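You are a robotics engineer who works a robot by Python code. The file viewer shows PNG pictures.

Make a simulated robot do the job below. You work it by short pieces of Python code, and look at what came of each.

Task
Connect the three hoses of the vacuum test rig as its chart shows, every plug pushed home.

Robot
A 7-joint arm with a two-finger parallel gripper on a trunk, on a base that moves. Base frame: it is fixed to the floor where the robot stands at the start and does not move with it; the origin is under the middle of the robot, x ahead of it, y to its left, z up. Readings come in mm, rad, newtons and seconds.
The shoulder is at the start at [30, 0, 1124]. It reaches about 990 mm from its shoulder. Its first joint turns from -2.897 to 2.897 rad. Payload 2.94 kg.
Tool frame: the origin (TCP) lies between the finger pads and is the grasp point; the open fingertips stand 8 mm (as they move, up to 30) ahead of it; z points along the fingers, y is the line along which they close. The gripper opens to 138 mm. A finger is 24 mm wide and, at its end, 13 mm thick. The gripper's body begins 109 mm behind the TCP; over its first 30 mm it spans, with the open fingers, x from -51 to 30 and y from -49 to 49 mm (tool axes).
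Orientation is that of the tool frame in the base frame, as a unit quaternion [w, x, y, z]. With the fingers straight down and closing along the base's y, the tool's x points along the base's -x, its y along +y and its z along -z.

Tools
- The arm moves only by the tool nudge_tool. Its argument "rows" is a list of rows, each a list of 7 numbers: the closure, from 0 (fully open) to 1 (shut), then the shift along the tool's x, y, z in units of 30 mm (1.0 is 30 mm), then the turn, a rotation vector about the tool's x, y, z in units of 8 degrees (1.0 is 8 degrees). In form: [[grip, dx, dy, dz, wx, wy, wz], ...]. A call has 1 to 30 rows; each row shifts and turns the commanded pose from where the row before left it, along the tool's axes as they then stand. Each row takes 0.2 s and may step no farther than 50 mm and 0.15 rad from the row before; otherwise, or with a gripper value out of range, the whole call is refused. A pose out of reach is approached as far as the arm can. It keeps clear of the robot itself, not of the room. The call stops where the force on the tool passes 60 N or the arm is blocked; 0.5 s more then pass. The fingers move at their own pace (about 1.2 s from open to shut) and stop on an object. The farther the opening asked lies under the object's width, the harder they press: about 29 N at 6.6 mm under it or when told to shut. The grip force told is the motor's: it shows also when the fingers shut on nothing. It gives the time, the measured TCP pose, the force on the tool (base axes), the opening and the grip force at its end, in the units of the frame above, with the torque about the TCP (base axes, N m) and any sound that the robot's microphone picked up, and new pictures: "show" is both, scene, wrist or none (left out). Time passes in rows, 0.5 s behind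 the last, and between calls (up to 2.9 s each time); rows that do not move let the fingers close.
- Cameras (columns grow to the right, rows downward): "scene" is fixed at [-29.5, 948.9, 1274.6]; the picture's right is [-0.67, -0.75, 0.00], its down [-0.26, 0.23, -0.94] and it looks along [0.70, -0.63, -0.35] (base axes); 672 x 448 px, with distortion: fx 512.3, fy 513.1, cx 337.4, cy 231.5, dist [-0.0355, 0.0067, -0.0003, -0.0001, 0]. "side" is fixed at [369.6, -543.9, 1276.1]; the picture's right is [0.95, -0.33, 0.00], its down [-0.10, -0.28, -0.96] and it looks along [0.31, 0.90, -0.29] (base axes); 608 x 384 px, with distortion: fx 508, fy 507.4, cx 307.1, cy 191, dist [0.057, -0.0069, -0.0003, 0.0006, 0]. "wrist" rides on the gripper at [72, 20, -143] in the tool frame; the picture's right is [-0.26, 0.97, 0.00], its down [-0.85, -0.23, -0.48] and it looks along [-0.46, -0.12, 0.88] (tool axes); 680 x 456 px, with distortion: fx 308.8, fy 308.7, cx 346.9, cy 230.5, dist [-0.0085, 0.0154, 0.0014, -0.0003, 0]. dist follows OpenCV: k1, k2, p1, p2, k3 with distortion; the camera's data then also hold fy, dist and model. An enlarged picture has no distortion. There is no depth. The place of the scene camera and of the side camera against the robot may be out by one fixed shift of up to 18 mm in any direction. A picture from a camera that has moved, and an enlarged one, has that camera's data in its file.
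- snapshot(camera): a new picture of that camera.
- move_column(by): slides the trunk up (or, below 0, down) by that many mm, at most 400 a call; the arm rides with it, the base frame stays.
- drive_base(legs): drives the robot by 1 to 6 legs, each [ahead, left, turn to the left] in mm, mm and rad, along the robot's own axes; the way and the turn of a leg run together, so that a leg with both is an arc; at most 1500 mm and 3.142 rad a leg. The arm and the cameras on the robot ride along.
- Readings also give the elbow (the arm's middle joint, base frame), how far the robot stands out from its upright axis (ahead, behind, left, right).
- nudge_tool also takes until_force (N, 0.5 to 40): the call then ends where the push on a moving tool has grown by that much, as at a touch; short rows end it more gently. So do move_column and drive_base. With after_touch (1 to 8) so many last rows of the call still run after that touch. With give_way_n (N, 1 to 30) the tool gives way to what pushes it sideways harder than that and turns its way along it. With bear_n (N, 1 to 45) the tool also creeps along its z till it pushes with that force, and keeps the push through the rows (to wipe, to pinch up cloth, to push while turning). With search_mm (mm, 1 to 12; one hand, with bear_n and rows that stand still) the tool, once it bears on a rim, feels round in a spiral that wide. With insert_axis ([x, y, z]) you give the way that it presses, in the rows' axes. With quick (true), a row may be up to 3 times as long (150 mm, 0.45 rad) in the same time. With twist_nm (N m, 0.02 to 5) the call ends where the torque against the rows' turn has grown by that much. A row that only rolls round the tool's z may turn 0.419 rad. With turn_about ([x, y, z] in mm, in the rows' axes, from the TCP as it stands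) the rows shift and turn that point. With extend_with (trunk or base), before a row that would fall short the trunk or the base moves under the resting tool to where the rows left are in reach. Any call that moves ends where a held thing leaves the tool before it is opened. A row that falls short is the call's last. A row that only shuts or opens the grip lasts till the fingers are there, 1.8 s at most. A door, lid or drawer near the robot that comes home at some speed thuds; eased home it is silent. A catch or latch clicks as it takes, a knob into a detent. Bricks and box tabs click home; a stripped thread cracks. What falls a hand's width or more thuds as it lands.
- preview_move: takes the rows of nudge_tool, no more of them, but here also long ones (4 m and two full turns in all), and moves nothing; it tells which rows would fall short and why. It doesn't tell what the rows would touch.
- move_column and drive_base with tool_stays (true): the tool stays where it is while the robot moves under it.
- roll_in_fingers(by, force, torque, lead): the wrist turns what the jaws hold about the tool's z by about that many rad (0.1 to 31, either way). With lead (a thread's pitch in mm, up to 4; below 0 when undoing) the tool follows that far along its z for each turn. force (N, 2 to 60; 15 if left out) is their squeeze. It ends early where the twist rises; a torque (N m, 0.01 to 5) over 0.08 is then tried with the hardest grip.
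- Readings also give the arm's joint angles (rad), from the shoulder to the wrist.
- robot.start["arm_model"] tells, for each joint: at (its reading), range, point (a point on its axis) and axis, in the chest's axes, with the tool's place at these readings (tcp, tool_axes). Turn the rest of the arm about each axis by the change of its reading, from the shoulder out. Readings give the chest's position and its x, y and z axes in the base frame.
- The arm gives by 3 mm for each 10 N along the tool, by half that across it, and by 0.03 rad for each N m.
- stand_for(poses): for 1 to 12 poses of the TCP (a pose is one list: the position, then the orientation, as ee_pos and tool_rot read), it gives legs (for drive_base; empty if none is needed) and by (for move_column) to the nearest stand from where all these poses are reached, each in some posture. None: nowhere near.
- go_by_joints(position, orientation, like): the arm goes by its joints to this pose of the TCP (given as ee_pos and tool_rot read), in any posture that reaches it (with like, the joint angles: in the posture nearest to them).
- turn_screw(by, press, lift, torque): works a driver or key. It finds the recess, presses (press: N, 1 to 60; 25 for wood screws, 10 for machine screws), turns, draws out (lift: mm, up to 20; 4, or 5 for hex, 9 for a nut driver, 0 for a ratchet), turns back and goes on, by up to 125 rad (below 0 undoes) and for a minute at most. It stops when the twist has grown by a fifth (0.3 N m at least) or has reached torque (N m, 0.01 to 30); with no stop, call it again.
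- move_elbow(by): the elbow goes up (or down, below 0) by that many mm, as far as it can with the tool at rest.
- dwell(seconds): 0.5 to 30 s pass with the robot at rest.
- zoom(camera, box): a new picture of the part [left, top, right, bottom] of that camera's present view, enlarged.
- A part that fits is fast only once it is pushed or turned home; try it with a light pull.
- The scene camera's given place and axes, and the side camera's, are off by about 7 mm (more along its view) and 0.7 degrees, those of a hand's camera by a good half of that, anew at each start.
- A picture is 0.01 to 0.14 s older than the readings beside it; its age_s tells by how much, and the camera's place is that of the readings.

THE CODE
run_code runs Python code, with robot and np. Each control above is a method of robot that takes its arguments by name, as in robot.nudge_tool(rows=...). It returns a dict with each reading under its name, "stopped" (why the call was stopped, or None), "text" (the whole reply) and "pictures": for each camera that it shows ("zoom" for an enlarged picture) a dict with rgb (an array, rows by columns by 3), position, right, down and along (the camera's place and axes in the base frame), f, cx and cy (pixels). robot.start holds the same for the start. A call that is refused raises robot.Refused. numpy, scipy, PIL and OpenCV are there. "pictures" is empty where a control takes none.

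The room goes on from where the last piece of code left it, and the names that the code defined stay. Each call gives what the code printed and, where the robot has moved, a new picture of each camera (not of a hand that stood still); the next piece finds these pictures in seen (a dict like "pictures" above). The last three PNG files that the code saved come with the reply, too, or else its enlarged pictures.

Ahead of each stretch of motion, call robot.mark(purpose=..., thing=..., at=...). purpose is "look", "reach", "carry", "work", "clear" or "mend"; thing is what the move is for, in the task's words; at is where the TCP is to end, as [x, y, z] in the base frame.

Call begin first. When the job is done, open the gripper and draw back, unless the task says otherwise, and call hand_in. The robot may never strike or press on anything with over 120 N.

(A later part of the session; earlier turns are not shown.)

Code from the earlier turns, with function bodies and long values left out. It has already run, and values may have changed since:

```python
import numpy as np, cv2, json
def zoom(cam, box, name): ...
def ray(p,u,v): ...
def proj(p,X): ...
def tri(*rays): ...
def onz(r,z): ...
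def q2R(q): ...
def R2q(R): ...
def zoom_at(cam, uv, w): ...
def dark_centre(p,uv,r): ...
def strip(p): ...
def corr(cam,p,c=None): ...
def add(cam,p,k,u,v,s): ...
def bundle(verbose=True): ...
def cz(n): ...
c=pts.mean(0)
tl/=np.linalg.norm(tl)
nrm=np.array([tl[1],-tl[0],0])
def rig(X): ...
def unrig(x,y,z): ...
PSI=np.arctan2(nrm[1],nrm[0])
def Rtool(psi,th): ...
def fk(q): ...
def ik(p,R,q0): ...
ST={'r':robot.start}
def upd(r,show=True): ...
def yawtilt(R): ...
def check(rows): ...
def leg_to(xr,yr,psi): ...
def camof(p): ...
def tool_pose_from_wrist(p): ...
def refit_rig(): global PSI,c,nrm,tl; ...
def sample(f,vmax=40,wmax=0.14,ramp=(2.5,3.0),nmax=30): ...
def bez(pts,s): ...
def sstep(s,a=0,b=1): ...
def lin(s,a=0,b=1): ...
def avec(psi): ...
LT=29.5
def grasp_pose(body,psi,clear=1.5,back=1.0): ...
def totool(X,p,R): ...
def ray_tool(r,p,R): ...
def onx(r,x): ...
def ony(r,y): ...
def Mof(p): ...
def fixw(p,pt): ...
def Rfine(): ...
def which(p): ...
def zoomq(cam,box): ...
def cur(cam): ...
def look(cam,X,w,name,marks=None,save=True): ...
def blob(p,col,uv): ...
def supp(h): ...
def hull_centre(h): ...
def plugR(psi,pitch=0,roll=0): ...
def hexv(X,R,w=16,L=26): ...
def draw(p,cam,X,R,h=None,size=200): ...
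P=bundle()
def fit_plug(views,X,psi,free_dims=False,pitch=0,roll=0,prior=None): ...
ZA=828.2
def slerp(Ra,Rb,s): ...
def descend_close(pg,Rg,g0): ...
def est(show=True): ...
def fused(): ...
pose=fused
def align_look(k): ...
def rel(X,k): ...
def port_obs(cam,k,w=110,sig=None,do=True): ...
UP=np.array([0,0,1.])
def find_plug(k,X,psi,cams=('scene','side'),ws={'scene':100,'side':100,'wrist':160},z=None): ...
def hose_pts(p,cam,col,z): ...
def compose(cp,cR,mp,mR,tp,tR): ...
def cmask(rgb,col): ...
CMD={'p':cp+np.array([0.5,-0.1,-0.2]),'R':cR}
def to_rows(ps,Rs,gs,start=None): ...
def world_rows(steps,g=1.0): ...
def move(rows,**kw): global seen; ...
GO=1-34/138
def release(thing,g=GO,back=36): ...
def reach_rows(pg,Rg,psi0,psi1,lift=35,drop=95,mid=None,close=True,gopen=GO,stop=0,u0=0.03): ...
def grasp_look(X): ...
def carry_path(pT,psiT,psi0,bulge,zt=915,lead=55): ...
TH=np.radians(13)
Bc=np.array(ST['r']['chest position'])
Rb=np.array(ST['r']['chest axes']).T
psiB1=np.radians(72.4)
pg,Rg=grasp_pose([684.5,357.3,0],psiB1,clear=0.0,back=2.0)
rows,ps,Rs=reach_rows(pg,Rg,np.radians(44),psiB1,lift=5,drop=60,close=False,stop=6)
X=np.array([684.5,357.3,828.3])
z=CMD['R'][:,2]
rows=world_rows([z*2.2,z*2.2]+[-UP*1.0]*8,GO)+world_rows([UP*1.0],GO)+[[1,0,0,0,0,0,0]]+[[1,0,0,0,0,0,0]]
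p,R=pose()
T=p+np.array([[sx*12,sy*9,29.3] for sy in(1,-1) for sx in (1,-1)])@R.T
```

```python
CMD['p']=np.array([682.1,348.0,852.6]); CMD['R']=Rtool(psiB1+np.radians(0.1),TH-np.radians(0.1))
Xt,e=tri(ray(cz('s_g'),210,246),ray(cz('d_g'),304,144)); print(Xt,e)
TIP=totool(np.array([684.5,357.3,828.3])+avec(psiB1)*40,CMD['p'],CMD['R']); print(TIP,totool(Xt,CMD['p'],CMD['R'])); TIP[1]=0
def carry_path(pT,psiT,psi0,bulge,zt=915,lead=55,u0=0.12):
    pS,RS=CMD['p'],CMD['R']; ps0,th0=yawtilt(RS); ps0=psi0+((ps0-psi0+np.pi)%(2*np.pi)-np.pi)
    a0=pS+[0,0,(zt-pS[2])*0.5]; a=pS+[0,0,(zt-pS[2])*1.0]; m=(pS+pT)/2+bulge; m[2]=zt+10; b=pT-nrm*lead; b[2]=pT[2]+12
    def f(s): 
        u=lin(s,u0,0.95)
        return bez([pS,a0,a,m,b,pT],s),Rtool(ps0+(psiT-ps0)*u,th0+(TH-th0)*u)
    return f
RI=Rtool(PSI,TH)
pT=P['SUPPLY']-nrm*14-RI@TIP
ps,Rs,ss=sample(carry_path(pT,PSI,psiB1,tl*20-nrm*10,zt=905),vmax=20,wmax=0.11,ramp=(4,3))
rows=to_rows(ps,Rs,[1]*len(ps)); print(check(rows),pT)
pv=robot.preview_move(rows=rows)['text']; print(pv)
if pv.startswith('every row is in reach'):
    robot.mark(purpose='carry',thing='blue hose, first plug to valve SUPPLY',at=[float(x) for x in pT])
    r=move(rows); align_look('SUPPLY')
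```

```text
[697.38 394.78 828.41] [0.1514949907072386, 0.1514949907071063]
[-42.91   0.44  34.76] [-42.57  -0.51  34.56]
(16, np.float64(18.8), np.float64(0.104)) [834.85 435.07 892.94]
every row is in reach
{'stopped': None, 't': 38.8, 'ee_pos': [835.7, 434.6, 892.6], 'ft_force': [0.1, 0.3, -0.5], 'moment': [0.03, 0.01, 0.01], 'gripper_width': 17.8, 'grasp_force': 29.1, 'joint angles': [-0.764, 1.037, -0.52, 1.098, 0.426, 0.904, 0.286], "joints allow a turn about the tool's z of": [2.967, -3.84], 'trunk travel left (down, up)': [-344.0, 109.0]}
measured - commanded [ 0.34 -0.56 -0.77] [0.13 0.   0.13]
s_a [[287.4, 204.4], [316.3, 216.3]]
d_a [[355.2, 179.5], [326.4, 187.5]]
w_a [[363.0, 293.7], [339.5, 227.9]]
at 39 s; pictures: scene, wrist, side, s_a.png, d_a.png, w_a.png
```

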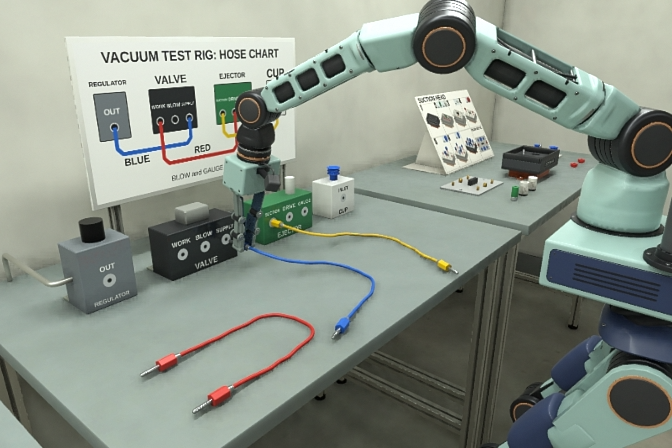

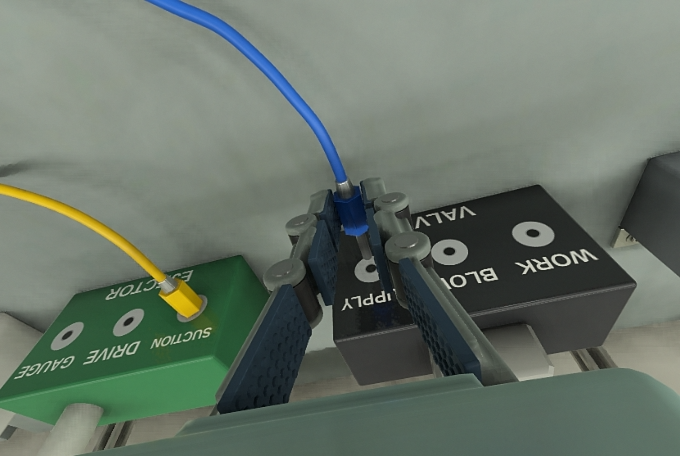

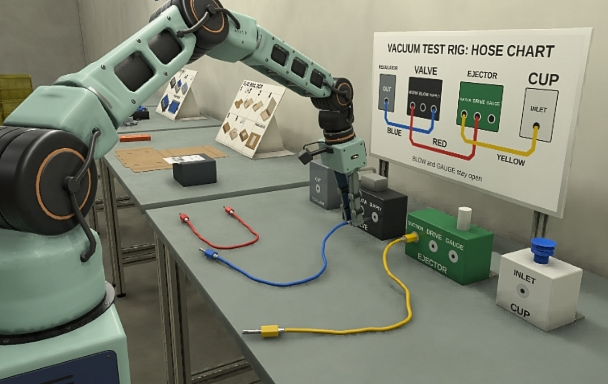

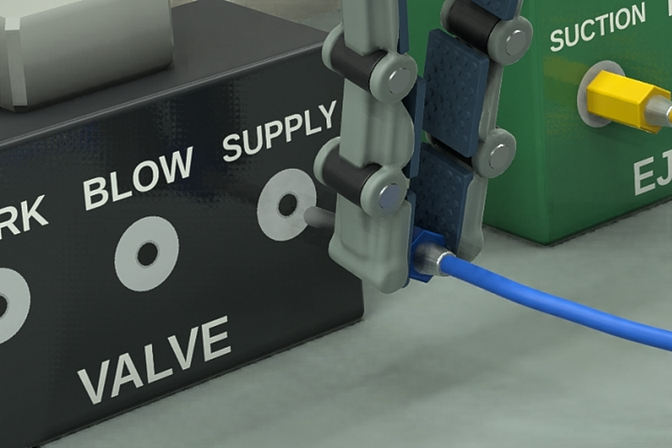

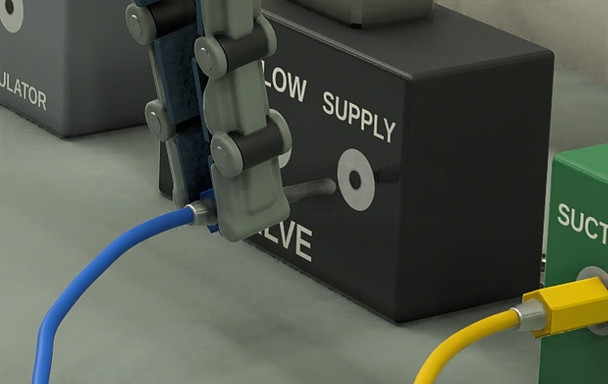

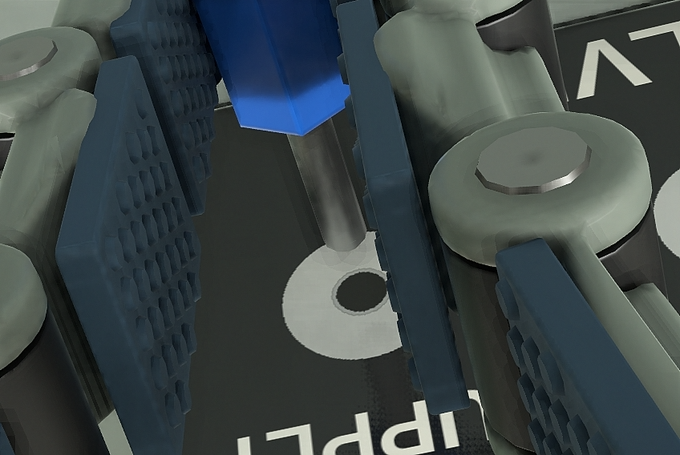

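```python
def offs(k,s,d,sf=None,df=None):
    Xt,e=tri(ray(cz('s_a'),*s),ray(cz('d_a'),*d)); print('tip',rel(Xt,k),np.round(e,2))
    if sf: Xh,e=tri(ray(cz('s_a'),*sf),ray(cz('d_a'),*df)); print('ferrule',rel(Xh,k),np.round(e,2))
    p,R=pose(); print('by pose',rel(p+R@TIP,k))
    return rel(Xt,k)
o=offs('SUPPLY',(314,215.5),(327,186),(443,262),(192,214))
def push(k,thing,o,over=4.0):
    cr=-tl*o[1]-UP*o[2]; tot=27-o[0]+over; n=int(np.ceil((tot-5.5)/2.6))
    steps=[nrm*2.5+cr*0.5,nrm*3+cr*0.5]+[nrm*(tot-5.5)/n]*n
    robot.mark(purpose='work',thing=thing,at=[float(x) for x in CMD['p']+cr+nrm*(tot-over)])
    r=move(world_rows(steps),until_force=16)
    p,R=pose(); print('tip',rel(p+R@TIP,k),'force along',np.array(r['ft_force'])@nrm,'heard',r.get('heard'))
    return r
if abs(o[1])<3 and abs(o[2])<3:
    r=push('SUPPLY','blue plug into valve SUPPLY',o); align_look('SUPPLY')
```

```text
tip [-13.16   0.02  -0.44] [0.05 0.05]
ferrule [-74.4   -0.3   -0.69] [0.19 0.19]
by pose [-13.74  -0.45  -0.75]
{'stopped': None, 't': 42.7, 'ee_pos': [874.1, 442.5, 893.9], 'ft_force': [-9.0, -2.5, 2.7], 'moment': [-0.05, 0.19, -0.01], 'gripper_width': 17.8, 'grasp_force': 29.5, 'joint angles': [-0.665, 1.169, -0.51, 0.805, 0.421, 1.052, 0.316], "joints allow a turn about the tool's z of": [2.793, -3.665], 'trunk travel left (down, up)': [-344.0, 109.0], 'heard': 'snap'}
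measured - commanded [-4.49 -0.35  0.49] [-0.1   0.63  0.11]
tip [25.39  0.44  0.38] force along -9.280919998635405 heard snap
s_a [[368.6, 235.4], [317.4, 216.5]]
d_a [[272.4, 199.2], [325.3, 187.5]]
w_a [[294.6, 94.8], [340.0, 227.9]]
at 43 s; pictures: scene, wrist, side, s_a.png, d_a.png, w_a.png
```

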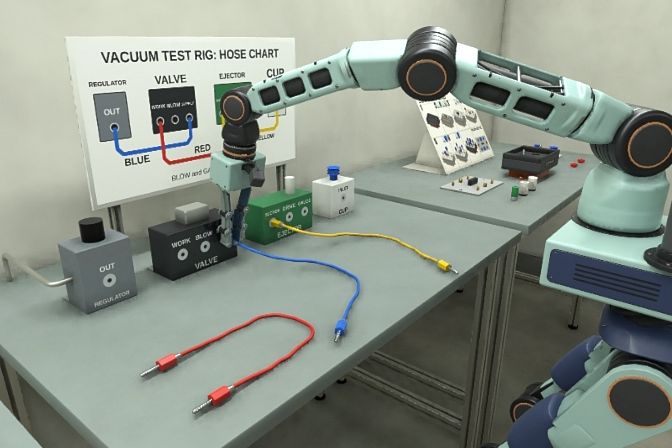

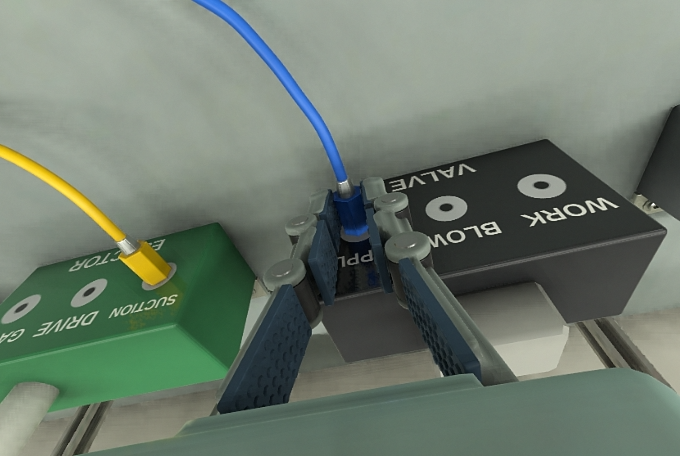

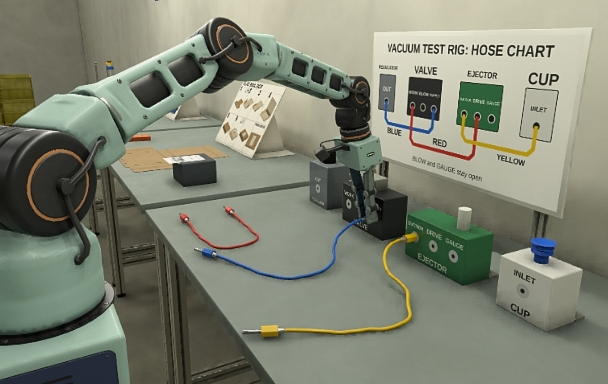

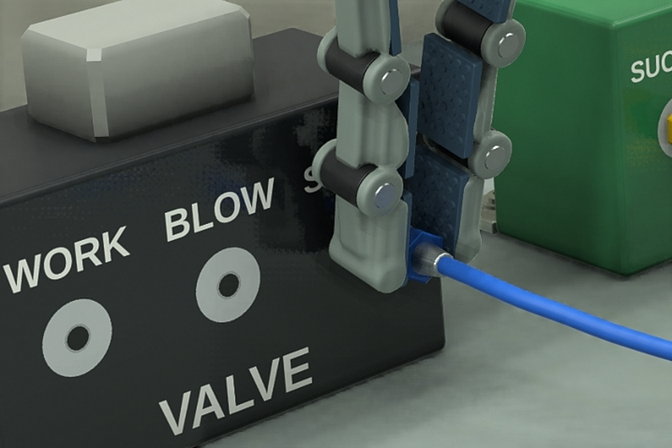

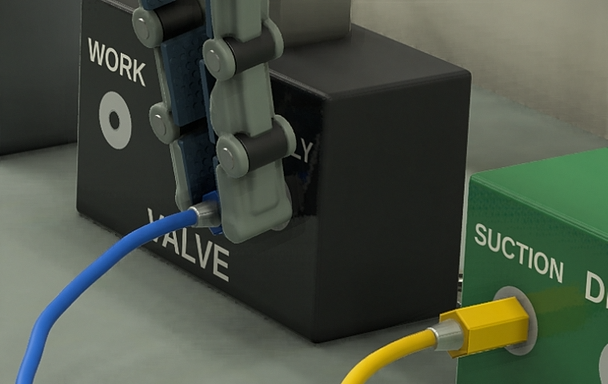

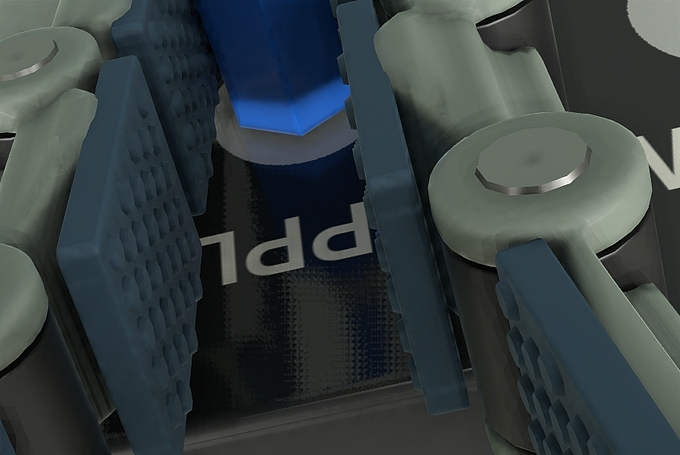

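```python
def pull(k,thing):
    F=-np.array(ST['r']['ft_force'])@nrm; d=F/1.9+2.3
    robot.mark(purpose='work',thing=thing,at=[float(x) for x in pose()[0]-nrm*1])
    r=move(world_rows([-nrm*d/2,-nrm*d/2,nrm*0,nrm*0,nrm*0]))
    p,R=pose(); print('tip',rel(p+R@TIP,k),'force along',np.array(r['mean force'])@nrm,'heard',r.get('heard'))
    return r
r=pull('SUPPLY','light pull on the blue plug in SUPPLY')
X=onz(ray(cur('scene'),341,327),ZA); print(rig(X))
xB2,v=find_plug('B2',X,np.radians(125))
look('scene',X,160,'s_b2'); look('side',X,130,'d_b2')
```

```text
{'stopped': None, 't': 43.8, 'ee_pos': [874.0, 442.2, 893.6], 'ft_force': [4.7, 1.5, -1.1], 'mean force': [4.17, 2.05, -1.19], 'moment': [0.05, -0.01, 0.02], 'gripper_width': 17.8, 'grasp_force': 28.9, 'joint angles': [-0.679, 1.145, -0.51, 0.857, 0.421, 1.011, 0.305], "joints allow a turn about the tool's z of": [2.793, -3.665], 'trunk travel left (down, up)': [-344.0, 109.0]}
measured - commanded [ 2.35  1.04 -0.04] [ 0.27 -0.29  0.23]
tip [25.59  0.94  0.69] force along 4.44017843400753 heard None
[-375.36  139.41  828.2 ]
B2 centre [514.08 457.14 829.04] rig [-376.9   142.08  829.04] yaw pitch roll [126.57  -1.22  -3.22] cost 24.1 tri (array([513.88, 457.3 , 829.05]), [0.1449110174599439, 0.144911017459963])
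at 44 s; pictures: scene, wrist, side, fit.png, s_b2.png, d_b2.png
```

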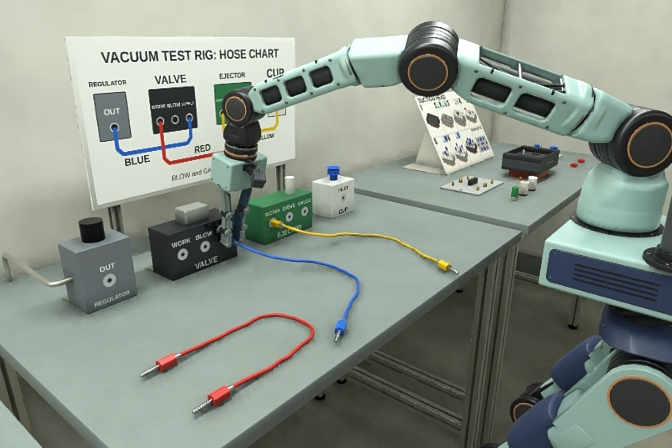

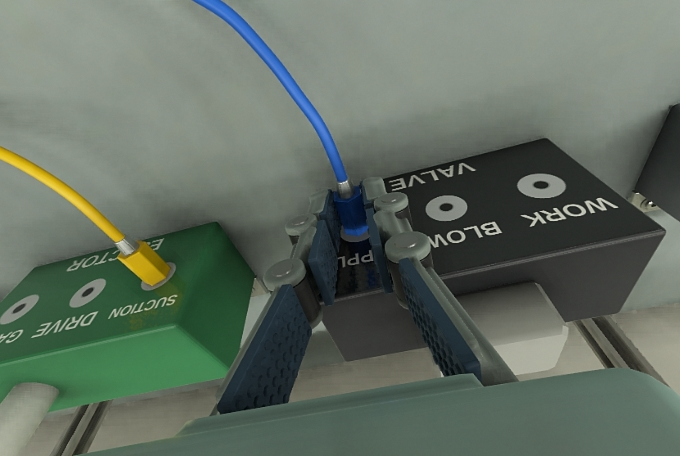

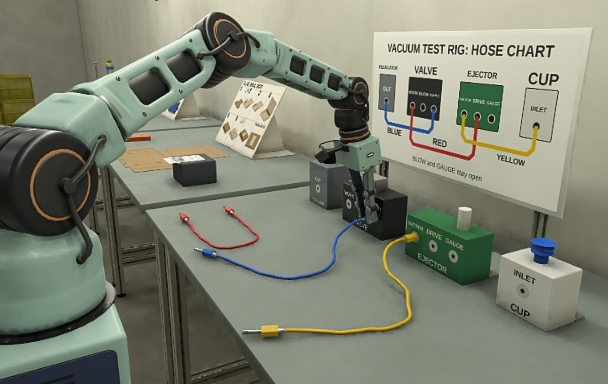

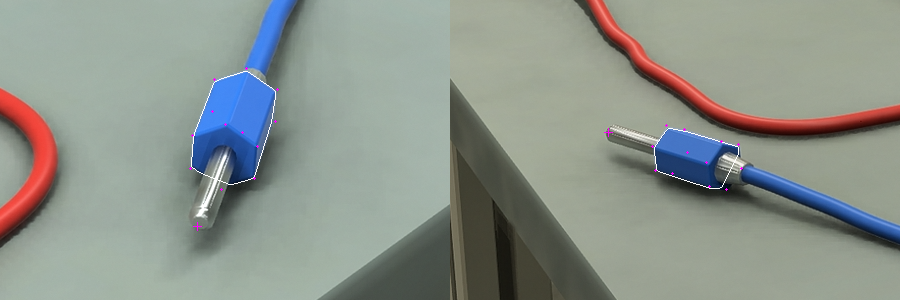

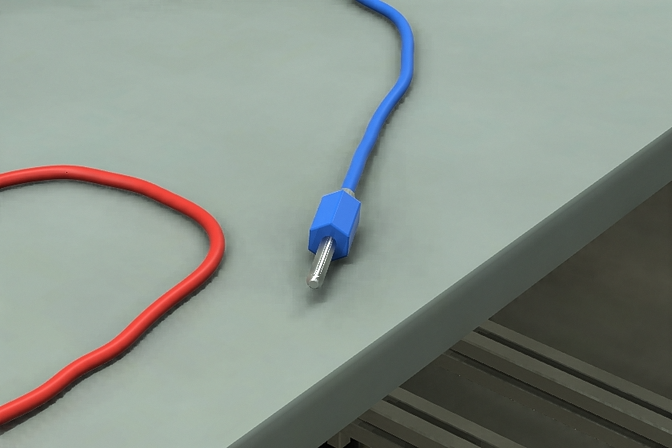

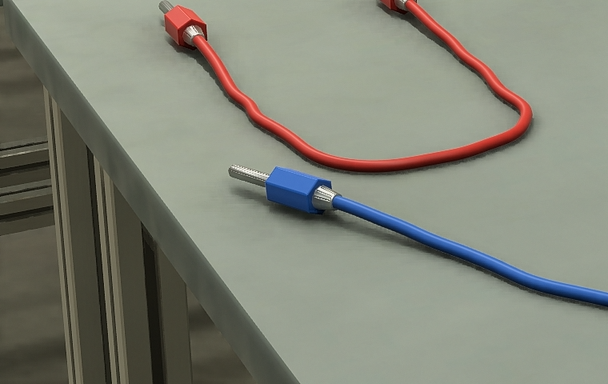

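```python
bx=rig([239.8,27,0]); print('base',bx)
def on_rig_y(r,y): o,d=r; t=(y-(o-c)@tl)/(d@tl); return rig(o+d*t)
for nm,uv in[('chest front bottom',(541,275)),('chest front top',(546,247)),('hip',(575,315)),('thigh',(553,380)),('knee',(548,395)),('wheel',(512,405))]:
    print(nm,[np.round(on_rig_y(ray(cur('scene'),*uv),bx[1]+w)-[bx[0],0,0]) for w in(-110,0,110)])
for nm,uv in[('chest front top',(120,335)),('chest front low',(128,383))]:
    print(nm,[np.round(on_rig_y(ray(cur('side'),*uv),bx[1]+w)-[bx[0],0,0]) for w in(-110,110)])
zoom('scene',[470,220,672,448],'s_trunk')
```

```text
base [-715.32 -239.65    0.  ]
chest front bottom [array([ 173., -350.,  796.]), array([ 142., -240.,  845.]), array([ 112., -130.,  894.])]
chest front top [array([ 172., -350.,  862.]), array([ 141., -240.,  904.]), array([ 111., -130.,  947.])]
hip [array([  89., -350.,  726.]), array([  68., -240.,  783.]), array([  46., -130.,  839.])]
thigh [array([ 109., -350.,  550.]), array([  85., -240.,  625.]), array([  61., -130.,  699.])]
knee [array([ 113., -350.,  506.]), array([  89., -240.,  585.]), array([  65., -130.,  665.])]
wheel [array([ 191., -350.,  438.]), array([ 158., -240.,  524.]), array([ 126., -130.,  610.])]
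chest front top [array([  94., -350.,  983.]), array([ 118., -130.,  852.])]
chest front low [array([  97., -350.,  926.]), array([ 122., -130.,  770.])]
s_trunk (448, 672, 3) {'position': array([ -29.5,  948.9, 1274.6]), 'right': array([-0.67, -0.75,  0.  ]), 'down': array([-0.26,  0.23, -0.94]), 'along': array([ 0.7 , -0.63, -0.35]), 'f': 987.8, 'cx': -10.1, 'cy': 22.3, 'age_s': 0.091}
at 44 s; pictures: s_trunk.png
```

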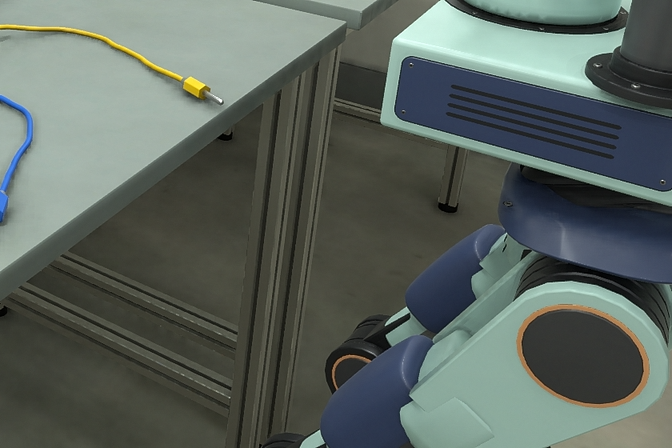

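```python
ZT=821.0  # puts the TCP at z 852.4, a hair over the felt touch
r=release('blue plug in SUPPLY')
pm,Rm=pose(); CMD['p']=CMD['p']+0.4*(pm-CMD['p'])
look('scene',P['SUPPLY']-nrm*15,100,'s_p')
xB2,v=find_plug('B2',xB2[:3],xB2[3])
psiB2=xB2[3]+np.radians(0.5)
pg,Rg=grasp_pose(xB2[:3],psiB2,clear=0.0,back=2.0); print(pg)
rows,ps,Rs=reach_rows(pg,Rg,PSI,psiB2,lift=25,drop=80); print(check(rows))
pv=robot.preview_move(rows=rows)['text']; print(pv)
if pv.startswith('every row is in reach') and abs(xB2[2]-828.5)<2:
    robot.mark(purpose='reach',thing='blue hose, second plug',at=[float(x) for x in pg])
    r=move(rows); X=xB2[:3]
    m=[CMD['p']+CMD['R']@TIP]; look('scene',X,100,'s_g',m); look('side',X,100,'d_g',m); look('wrist',X,200,'w_g',m)
```

```text
{'stopped': None, 't': 45.7, 'ee_pos': [863.9, 439.3, 926.9], 'ft_force': [0.0, 0.1, 0.0], 'moment': [0.0, 0.02, 0.01], 'gripper_width': 33.6, 'grasp_force': 0.1, 'joint angles': [-0.698, 1.072, -0.515, 0.906, 0.403, 1.038, 0.304], "joints allow a turn about the tool's z of": [2.793, -3.665], 'trunk travel left (down, up)': [-344.0, 109.0]}
measured - commanded [ 0.26 -0.34 -1.89] [ 0.25 -0.16  0.3 ]
B2 centre [514.11 457.16 829.02] rig [-376.87  142.09  829.02] yaw pitch roll [126.55  -1.37  -3.09] cost 25.4 tri (array([513.9 , 457.34, 829.04]), [0.14128812364225, 0.14128812364249932])
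[519.31 450.26 852.44]
(22, np.float64(29.3), np.float64(0.137))
every row is in reach
{'stopped': None, 't': 50.8, 'ee_pos': [517.3, 451.0, 854.8], 'ft_force': [-0.2, 0.0, 1.6], 'mean force': [-0.04, 0.15, 0.63], 'moment': [-0.01, 0.01, 0.03], 'gripper_width': 17.8, 'grasp_force': 29.7, 'joint angles': [-0.614, 0.654, 0.18, 1.902, 0.216, 0.541, -1.491], "joints allow a turn about the tool's z of": [5.236, -2.618], 'trunk travel left (down, up)': [-344.0, 109.0]}
measured - commanded [-1.88  0.59  2.46] [ 0.05 -0.03  0.13]
s_g [[302.6, 315.8]]
d_g [[218.6, 168.0]]
w_g [[389.9, 382.1]]
at 51 s; pictures: scene, wrist, side, s_g.png, d_g.png, w_g.png
```

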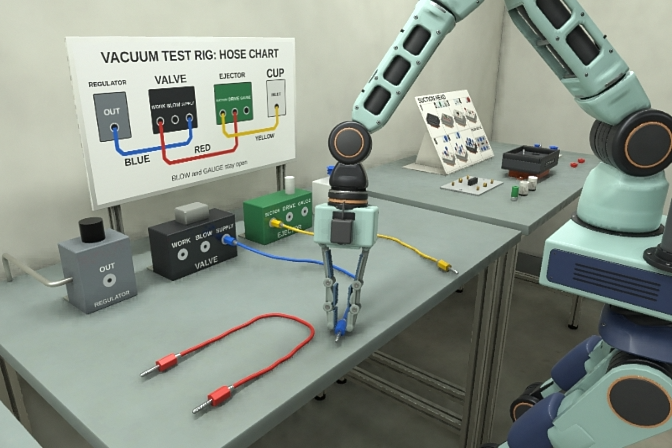

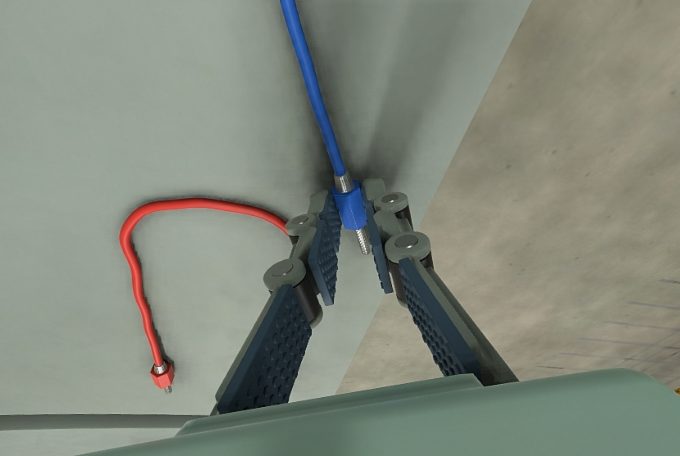

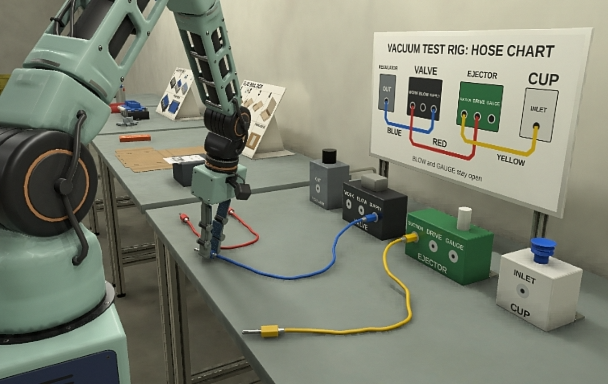

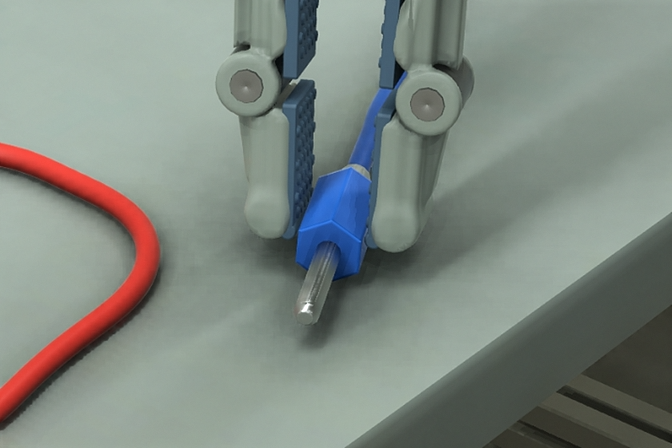

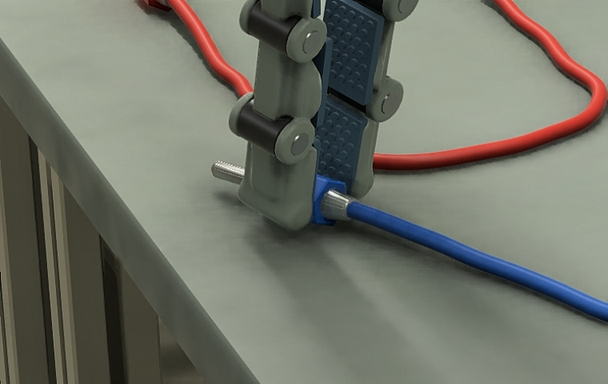

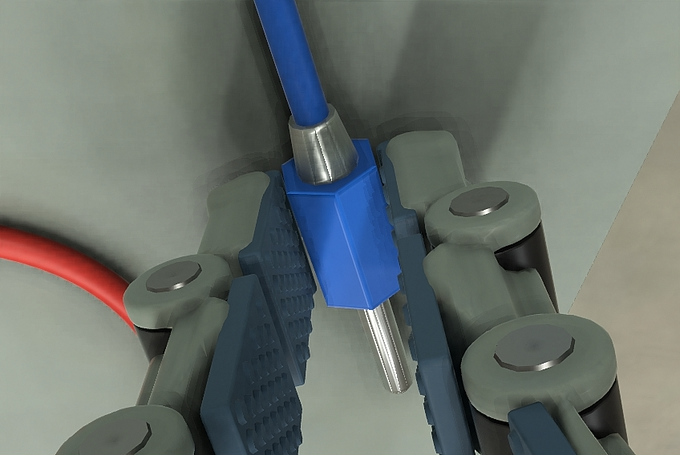

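```python
def touch_close(g,first=(),n=8,up=0.8):
    rows=world_rows(list(first)+[-UP*1.0]*n,g)+world_rows([UP*up],g)+[[1,0,0,0,0,0,0]]*2
    return rows
g=1-25/138
robot.mark(purpose='mend',thing='blue hose, second plug: grip it deeper',at=[float(x) for x in pose()[0]-UP*2.5])
pb,Rb_=CMD['p'].copy(),CMD['R'].copy()
r=move([[g,0,0,0,0,0,0]]+touch_close(g,first=[-avec(psiB2)*1.0-UP*0.8],n=6),until_force=3,after_touch=3)
p,R=pose(); print(p,np.degrees(yawtilt(R))); est()
T=p+np.array([[sx*12,sy*9,29.3] for sy in(1,-1) for sx in (1,-1)])@R.T
look('scene',X,100,'s_g',T); look('side',X,100,'d_g',T); look('wrist',X,200,'w_g')
```

```text
{'stopped': None, 't': 54.0, 'ee_pos': [520.6, 450.6, 852.1], 'ft_force': [-0.2, 0.5, 0.3], 'mean force': [0.32, 0.79, -0.4], 'moment': [-0.01, -0.03, 0.0], 'gripper_width': 17.8, 'grasp_force': 28.6, 'joint angles': [-0.607, 0.661, 0.182, 1.901, 0.215, 0.538, -1.494], "joints allow a turn about the tool's z of": [5.236, -2.618], 'a touch in row 7; it went on from row 9': '', 'trunk travel left (down, up)': [-345.0, 109.0]}
measured - commanded [0.67 0.33 5.26] [ 0.12 -0.06 -0.01]
[520.58 449.79 851.71] [127.04  13.06]
ee [520.58 449.79 851.71] cam-ee [-1.65 -1.13  0.09] fk-ee [-1.07  0.55  0.75]
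s_g [[379.0, 226.0], [362.1, 256.1], [308.4, 218.2], [289.7, 247.9]]
d_g [[319.4, 232.5], [269.1, 202.7], [355.4, 214.5], [305.4, 185.2]]
at 54 s; pictures: scene, wrist, side, s_g.png, d_g.png, w_g.png
```

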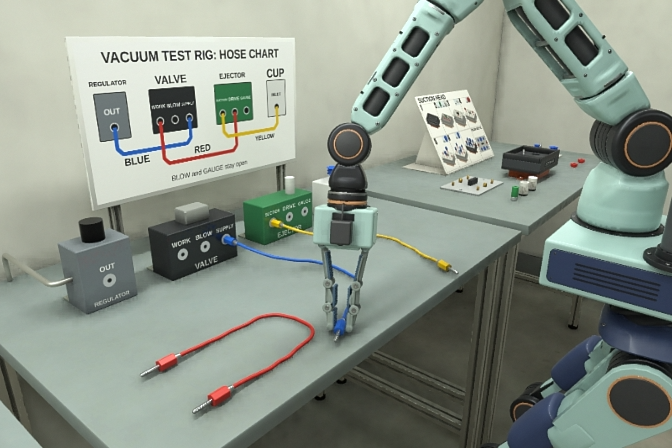

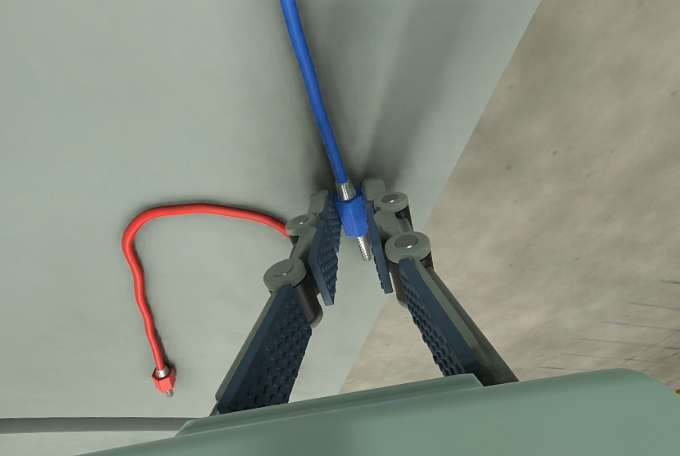

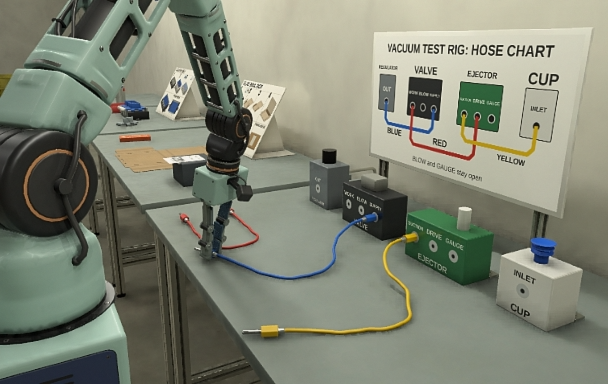

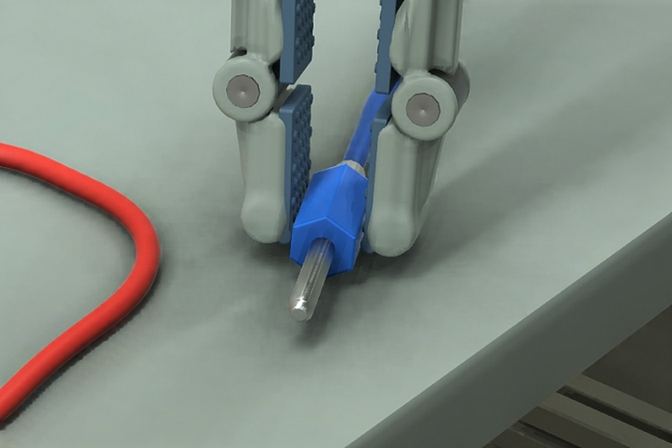

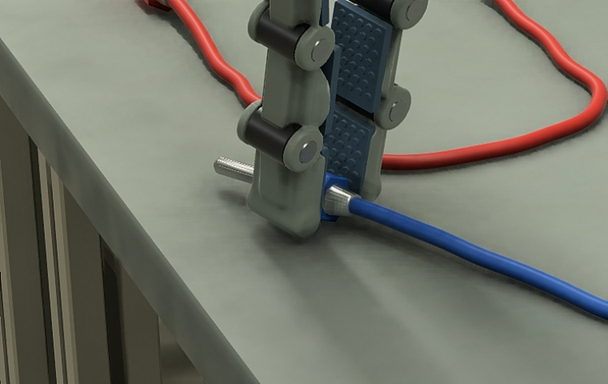

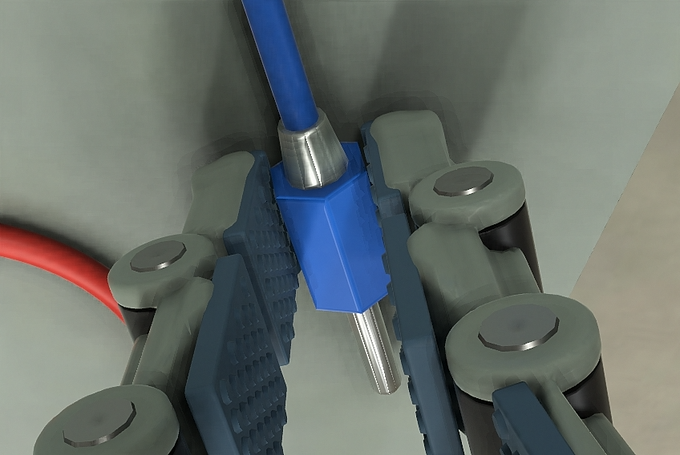

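```python
CMD['p']=np.array([520.2,450.2,852.0]); CMD['R']=Rb_
pS=CMD['p'].copy(); pM=unrig(-285,138,922)
def f(s): return bez([pS,pS+[0,0,35],pS+[0,0,70],pM-nrm*30,pM],s),Rtool(psiB2+(np.radians(88)-psiB2)*lin(s,0.2,1),TH)
ps,Rs,ss=sample(f,vmax=20,wmax=0.11,ramp=(4,2))
rows=to_rows(ps,Rs,[1]*len(ps)); print(check(rows))
pT=P['OUT']-nrm*14-RI@TIP
robot.mark(purpose='carry',thing='blue hose, second plug to regulator OUT',at=[float(x) for x in pT])
r=move(rows)
if r['stopped'] is None and r['gripper_width']>15:
    leg=[37.0,252.0,0.0]
    ch0=np.array(r['chest position']); ax0=np.array(r['chest axes'])
    r=upd(robot.drive_base(legs=[leg])); print(rig(r['ee_pos']),rig(r['chest position']))
```

```text
(11, np.float64(18.1), np.float64(0.104))
{'stopped': None, 't': 56.7, 'ee_pos': [605.5, 466.9, 922.0], 'ft_force': [0.9, -0.9, -0.6], 'moment': [0.04, 0.0, -0.01], 'gripper_width': 17.8, 'grasp_force': 28.3, 'joint angles': [-0.714, 0.583, -0.035, 1.758, 0.272, 0.642, -0.897], "joints allow a turn about the tool's z of": [4.538, -3.142], 'trunk travel left (down, up)': [-345.0, 109.0]}
measured - commanded [-0.25 -0.77 -0.64] [-0.09 -0.05 -0.11]
{'stopped': None, 't': 59.5, 'ee_pos': [605.5, 716.1, 922.2], 'tool_rot': [0.082, -0.688, 0.716, 0.078], 'ft_force': [-0.1, 0.7, 0.0], 'moment': [0.02, -0.03, 0.01], 'gripper_width': 17.8, 'grasp_force': 29.1, 'joint angles': [-0.712, 0.583, -0.035, 1.758, 0.272, 0.642, -0.897], 'elbow': [414.3, 453.2, 1405.4], 'trunk travel left (down, up)': [-345.0, 109.0], 'robot x, y, heading': [237.6, 278.9, 0.154], 'chest position': [239.5, 276.4, 1125.3]}
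[-245.95  383.47  922.2 ] [-676.46    6.7  1125.3 ]
at 60 s; pictures: scene, wrist, side
```

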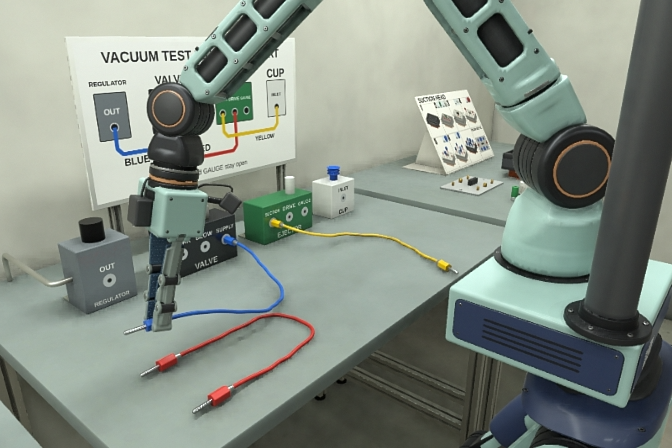

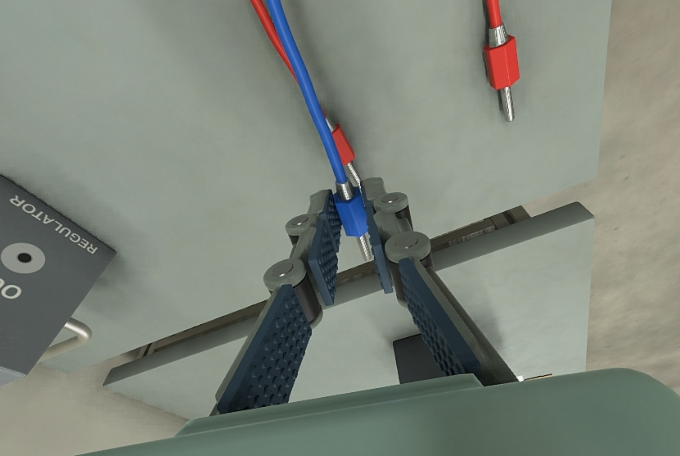

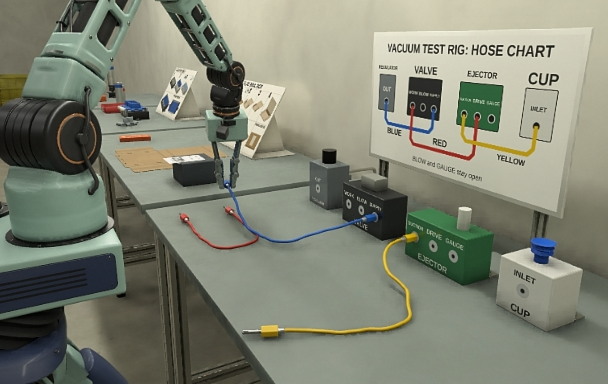

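```python
ST['r']['pictures']['wrist']=seen['wrist']
p,R=pose(); print(p,np.degrees(yawtilt(R))); est()
CMD['p']=p+np.array([0.2,0.3,0.3]); CMD['R']=Rtool(yawtilt(R)[0]+np.radians(0.05),TH)
TIP=np.array([-43.0,0,34.3]); pT=P['OUT']-nrm*14-RI@TIP
pS=CMD['p'].copy(); ps0=yawtilt(CMD['R'])[0]
def f(s): return bez([pS,pS+nrm*50-tl*5,pT-nrm*60+UP*6,pT],s),Rtool(ps0+(PSI-ps0)*lin(s,0,0.92),TH)
ps,Rs,ss=sample(f,vmax=22,wmax=0.12,ramp=(2,3))
rows=to_rows(ps,Rs,[1]*len(ps)); print(check(rows))
pv=robot.preview_move(rows=rows)['text']; print(pv)
if pv.startswith('every row is in reach'):
    r=move(rows); align_look('OUT')
```

```text
[605.48 716.25 922.67] [87.66 12.96]
ee [605.48 716.25 922.67] cam-ee [-0.97  0.4   0.96] fk-ee [ 1.65 -0.78  0.32]
(15, np.float64(16.2), np.float64(0.116))
every row is in reach
{'stopped': None, 't': 63.0, 'ee_pos': [793.4, 695.3, 891.6], 'ft_force': [-0.7, 0.2, -0.9], 'moment': [0.0, -0.02, 0.02], 'gripper_width': 17.8, 'grasp_force': 29.5, 'joint angles': [-0.86, 0.969, -0.531, 1.246, 0.417, 0.836, 0.321], "joints allow a turn about the tool's z of": [2.967, -4.014], 'trunk travel left (down, up)': [-345.0, 109.0]}
measured - commanded [-0.65 -1.57 -1.32] [ 0.1  -0.18 -0.15]
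s_a [[283.8, 194.4], [318.0, 211.9]]
d_a [[349.9, 181.3], [323.2, 189.0]]
w_a [[372.8, 298.3], [339.7, 227.8]]
at 63 s; pictures: scene, wrist, side, s_a.png, d_a.png, w_a.png
```

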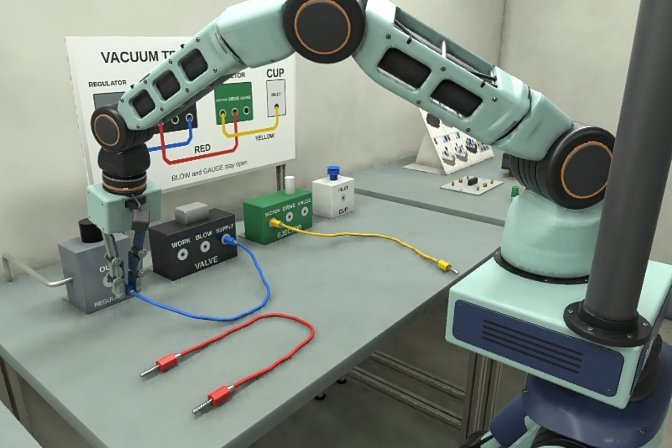

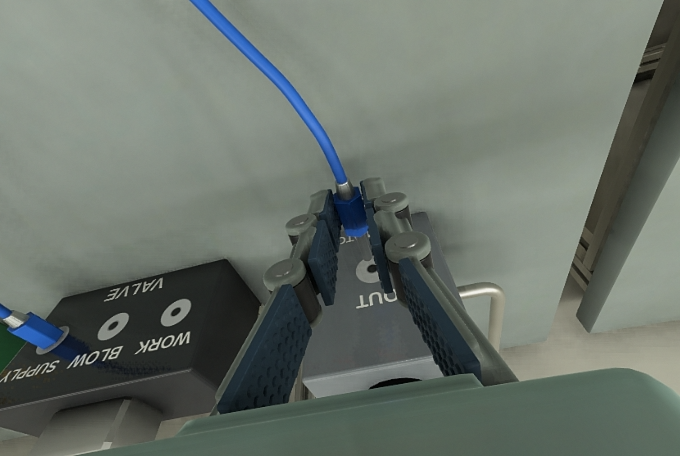

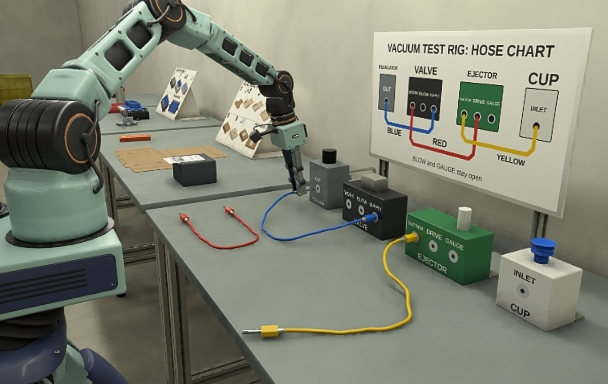

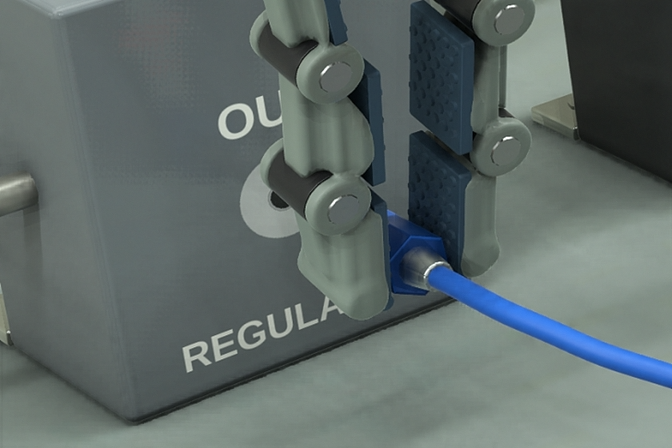

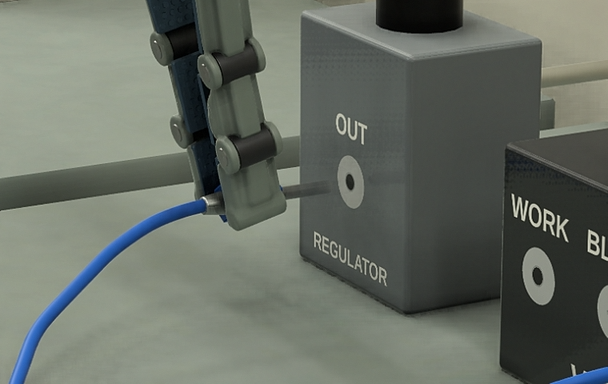

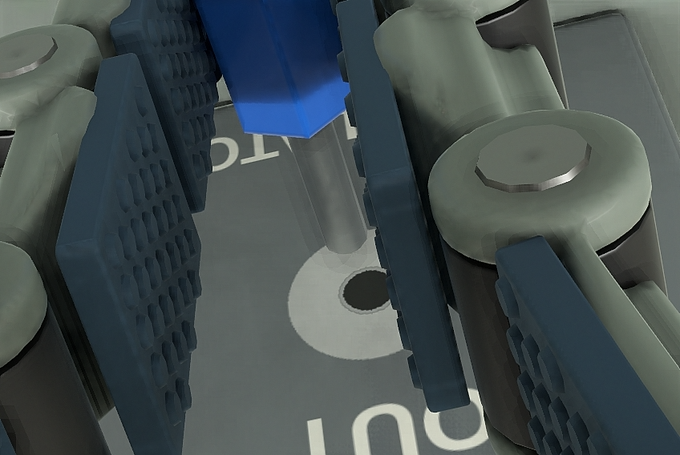

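```python
Xh,e=tri(ray(cz('s_a'),437,273),ray(cz('d_a'),204,206)); print('ferrule',rel(Xh,'OUT'),e)
o_,d_=ray(cz('d_a'),324,187.5); t_=((P['OUT']+tl*(-1.2)-o_)@tl)/(d_@tl); ot=rel(o_+d_*t_,'OUT'); print('tip on y=-1.2',ot)
p,R=pose(); print('by pose',rel(p+R@TIP,'OUT'))
o=np.array([ot[0],-1.2,ot[2]])
if abs(rel(Xh,'OUT')[1]+1.2)<1.5 and abs(o[2])<2.5:
    r=push('OUT','blue plug into regulator OUT',o); align_look('OUT')
```

```text
ferrule [-75.13  -1.53  -0.01] [0.5205186386955257, 0.5205186386952693]
tip on y=-1.2 [-14.19  -1.2   -0.61]
by pose [-14.81  -1.55  -1.15]
{'stopped': None, 't': 66.9, 'ee_pos': [832.6, 704.3, 892.9], 'ft_force': [-11.8, -4.6, 2.7], 'moment': [-0.12, 0.11, -0.11], 'gripper_width': 17.8, 'grasp_force': 28.4, 'joint angles': [-0.77, 1.08, -0.518, 1.002, 0.414, 0.96, 0.337], "joints allow a turn about the tool's z of": [2.967, -3.84], 'trunk travel left (down, up)': [-345.0, 109.0], 'heard': 'snap'}
measured - commanded [-5.55 -1.04 -0.99] [-0.15  0.34 -0.17]
tip [25.39  0.86 -0.69] force along -12.37594650689791 heard snap
s_a [[369.1, 235.4], [319.5, 212.7]]
d_a [[275.8, 195.3], [322.9, 188.8]]
w_a [[291.0, 101.5], [339.8, 227.8]]
at 67 s; pictures: scene, wrist, side, s_a.png, d_a.png, w_a.png
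```

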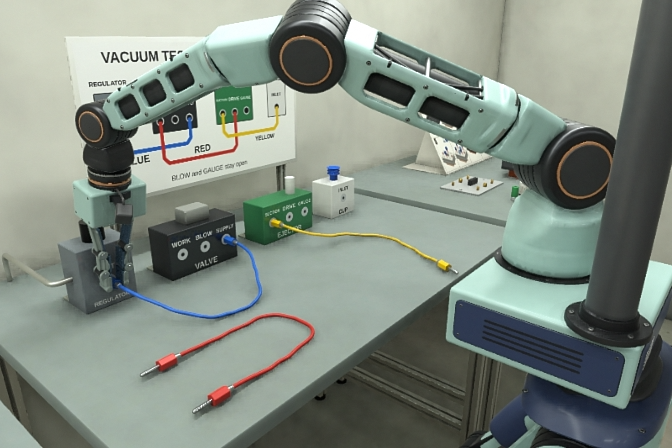

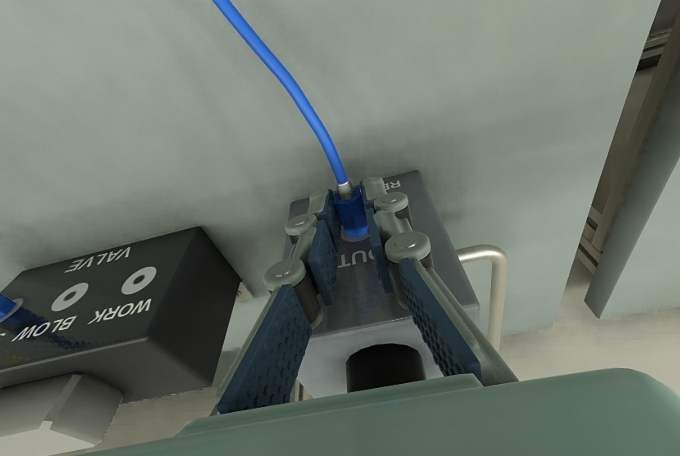

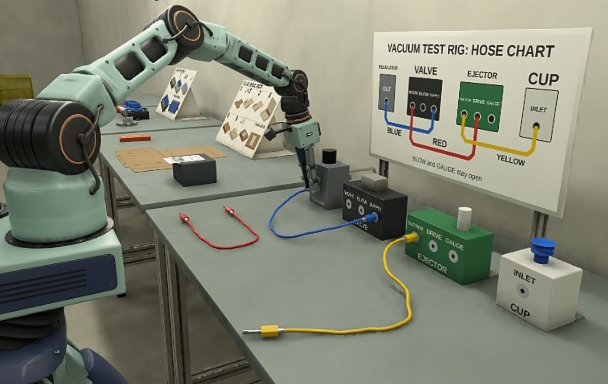

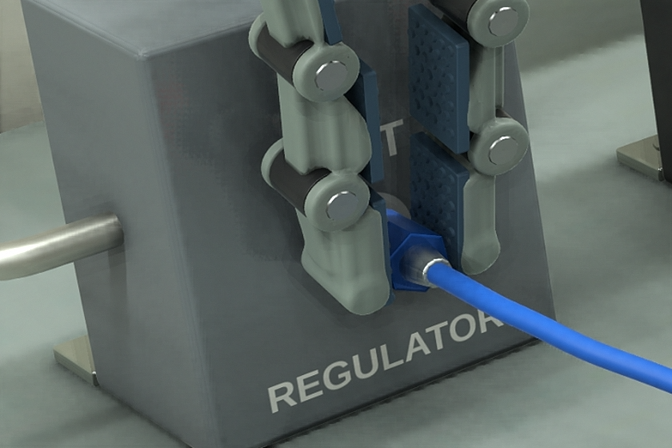

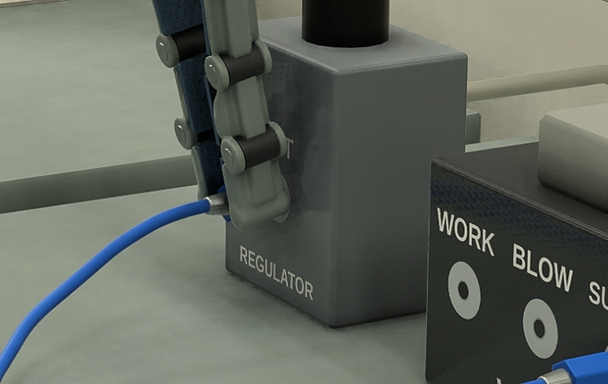

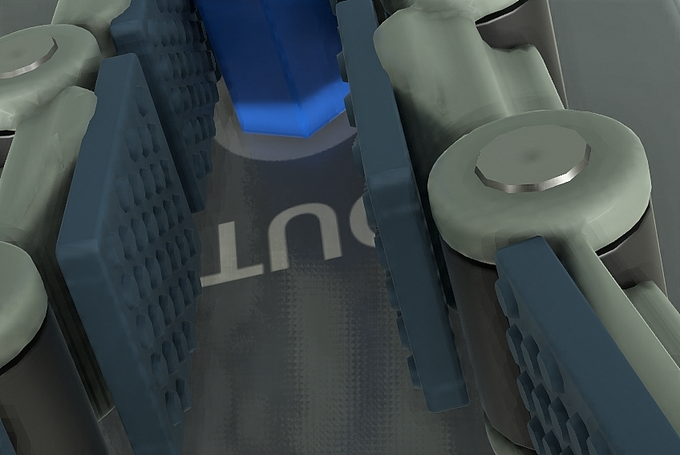

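```python
r=pull('OUT','light pull on the blue plug in OUT')
xR1,v=find_plug('R1',P['R1c'],np.radians(99))
```

```text
{'stopped': None, 't': 68.0, 'ee_pos': [833.3, 703.1, 892.0], 'ft_force': [5.9, 0.2, 0.4], 'mean force': [5.47, -0.2, -0.34], 'moment': [-0.01, -0.12, -0.01], 'gripper_width': 17.8, 'grasp_force': 28.9, 'joint angles': [-0.782, 1.061, -0.52, 1.045, 0.41, 0.922, 0.333], "joints allow a turn about the tool's z of": [2.967, -3.84], 'trunk travel left (down, up)': [-345.0, 109.0]}
measured - commanded [ 3.54 -0.82 -1.24] [-0.   -0.49 -0.13]
tip [25.95 -0.31 -0.21] force along 5.370731765394831 heard None
R1 centre [610.51 715.09 828.28] rig [-241.16  381.69  828.28] yaw pitch roll [96.72 -2.49  0.1 ] cost 12.8 tri (array([610.48, 715.17, 828.17]), [0.1397356806069338, 0.13973568060682032])
at 68 s; pictures: scene, wrist, side, fit.png
```

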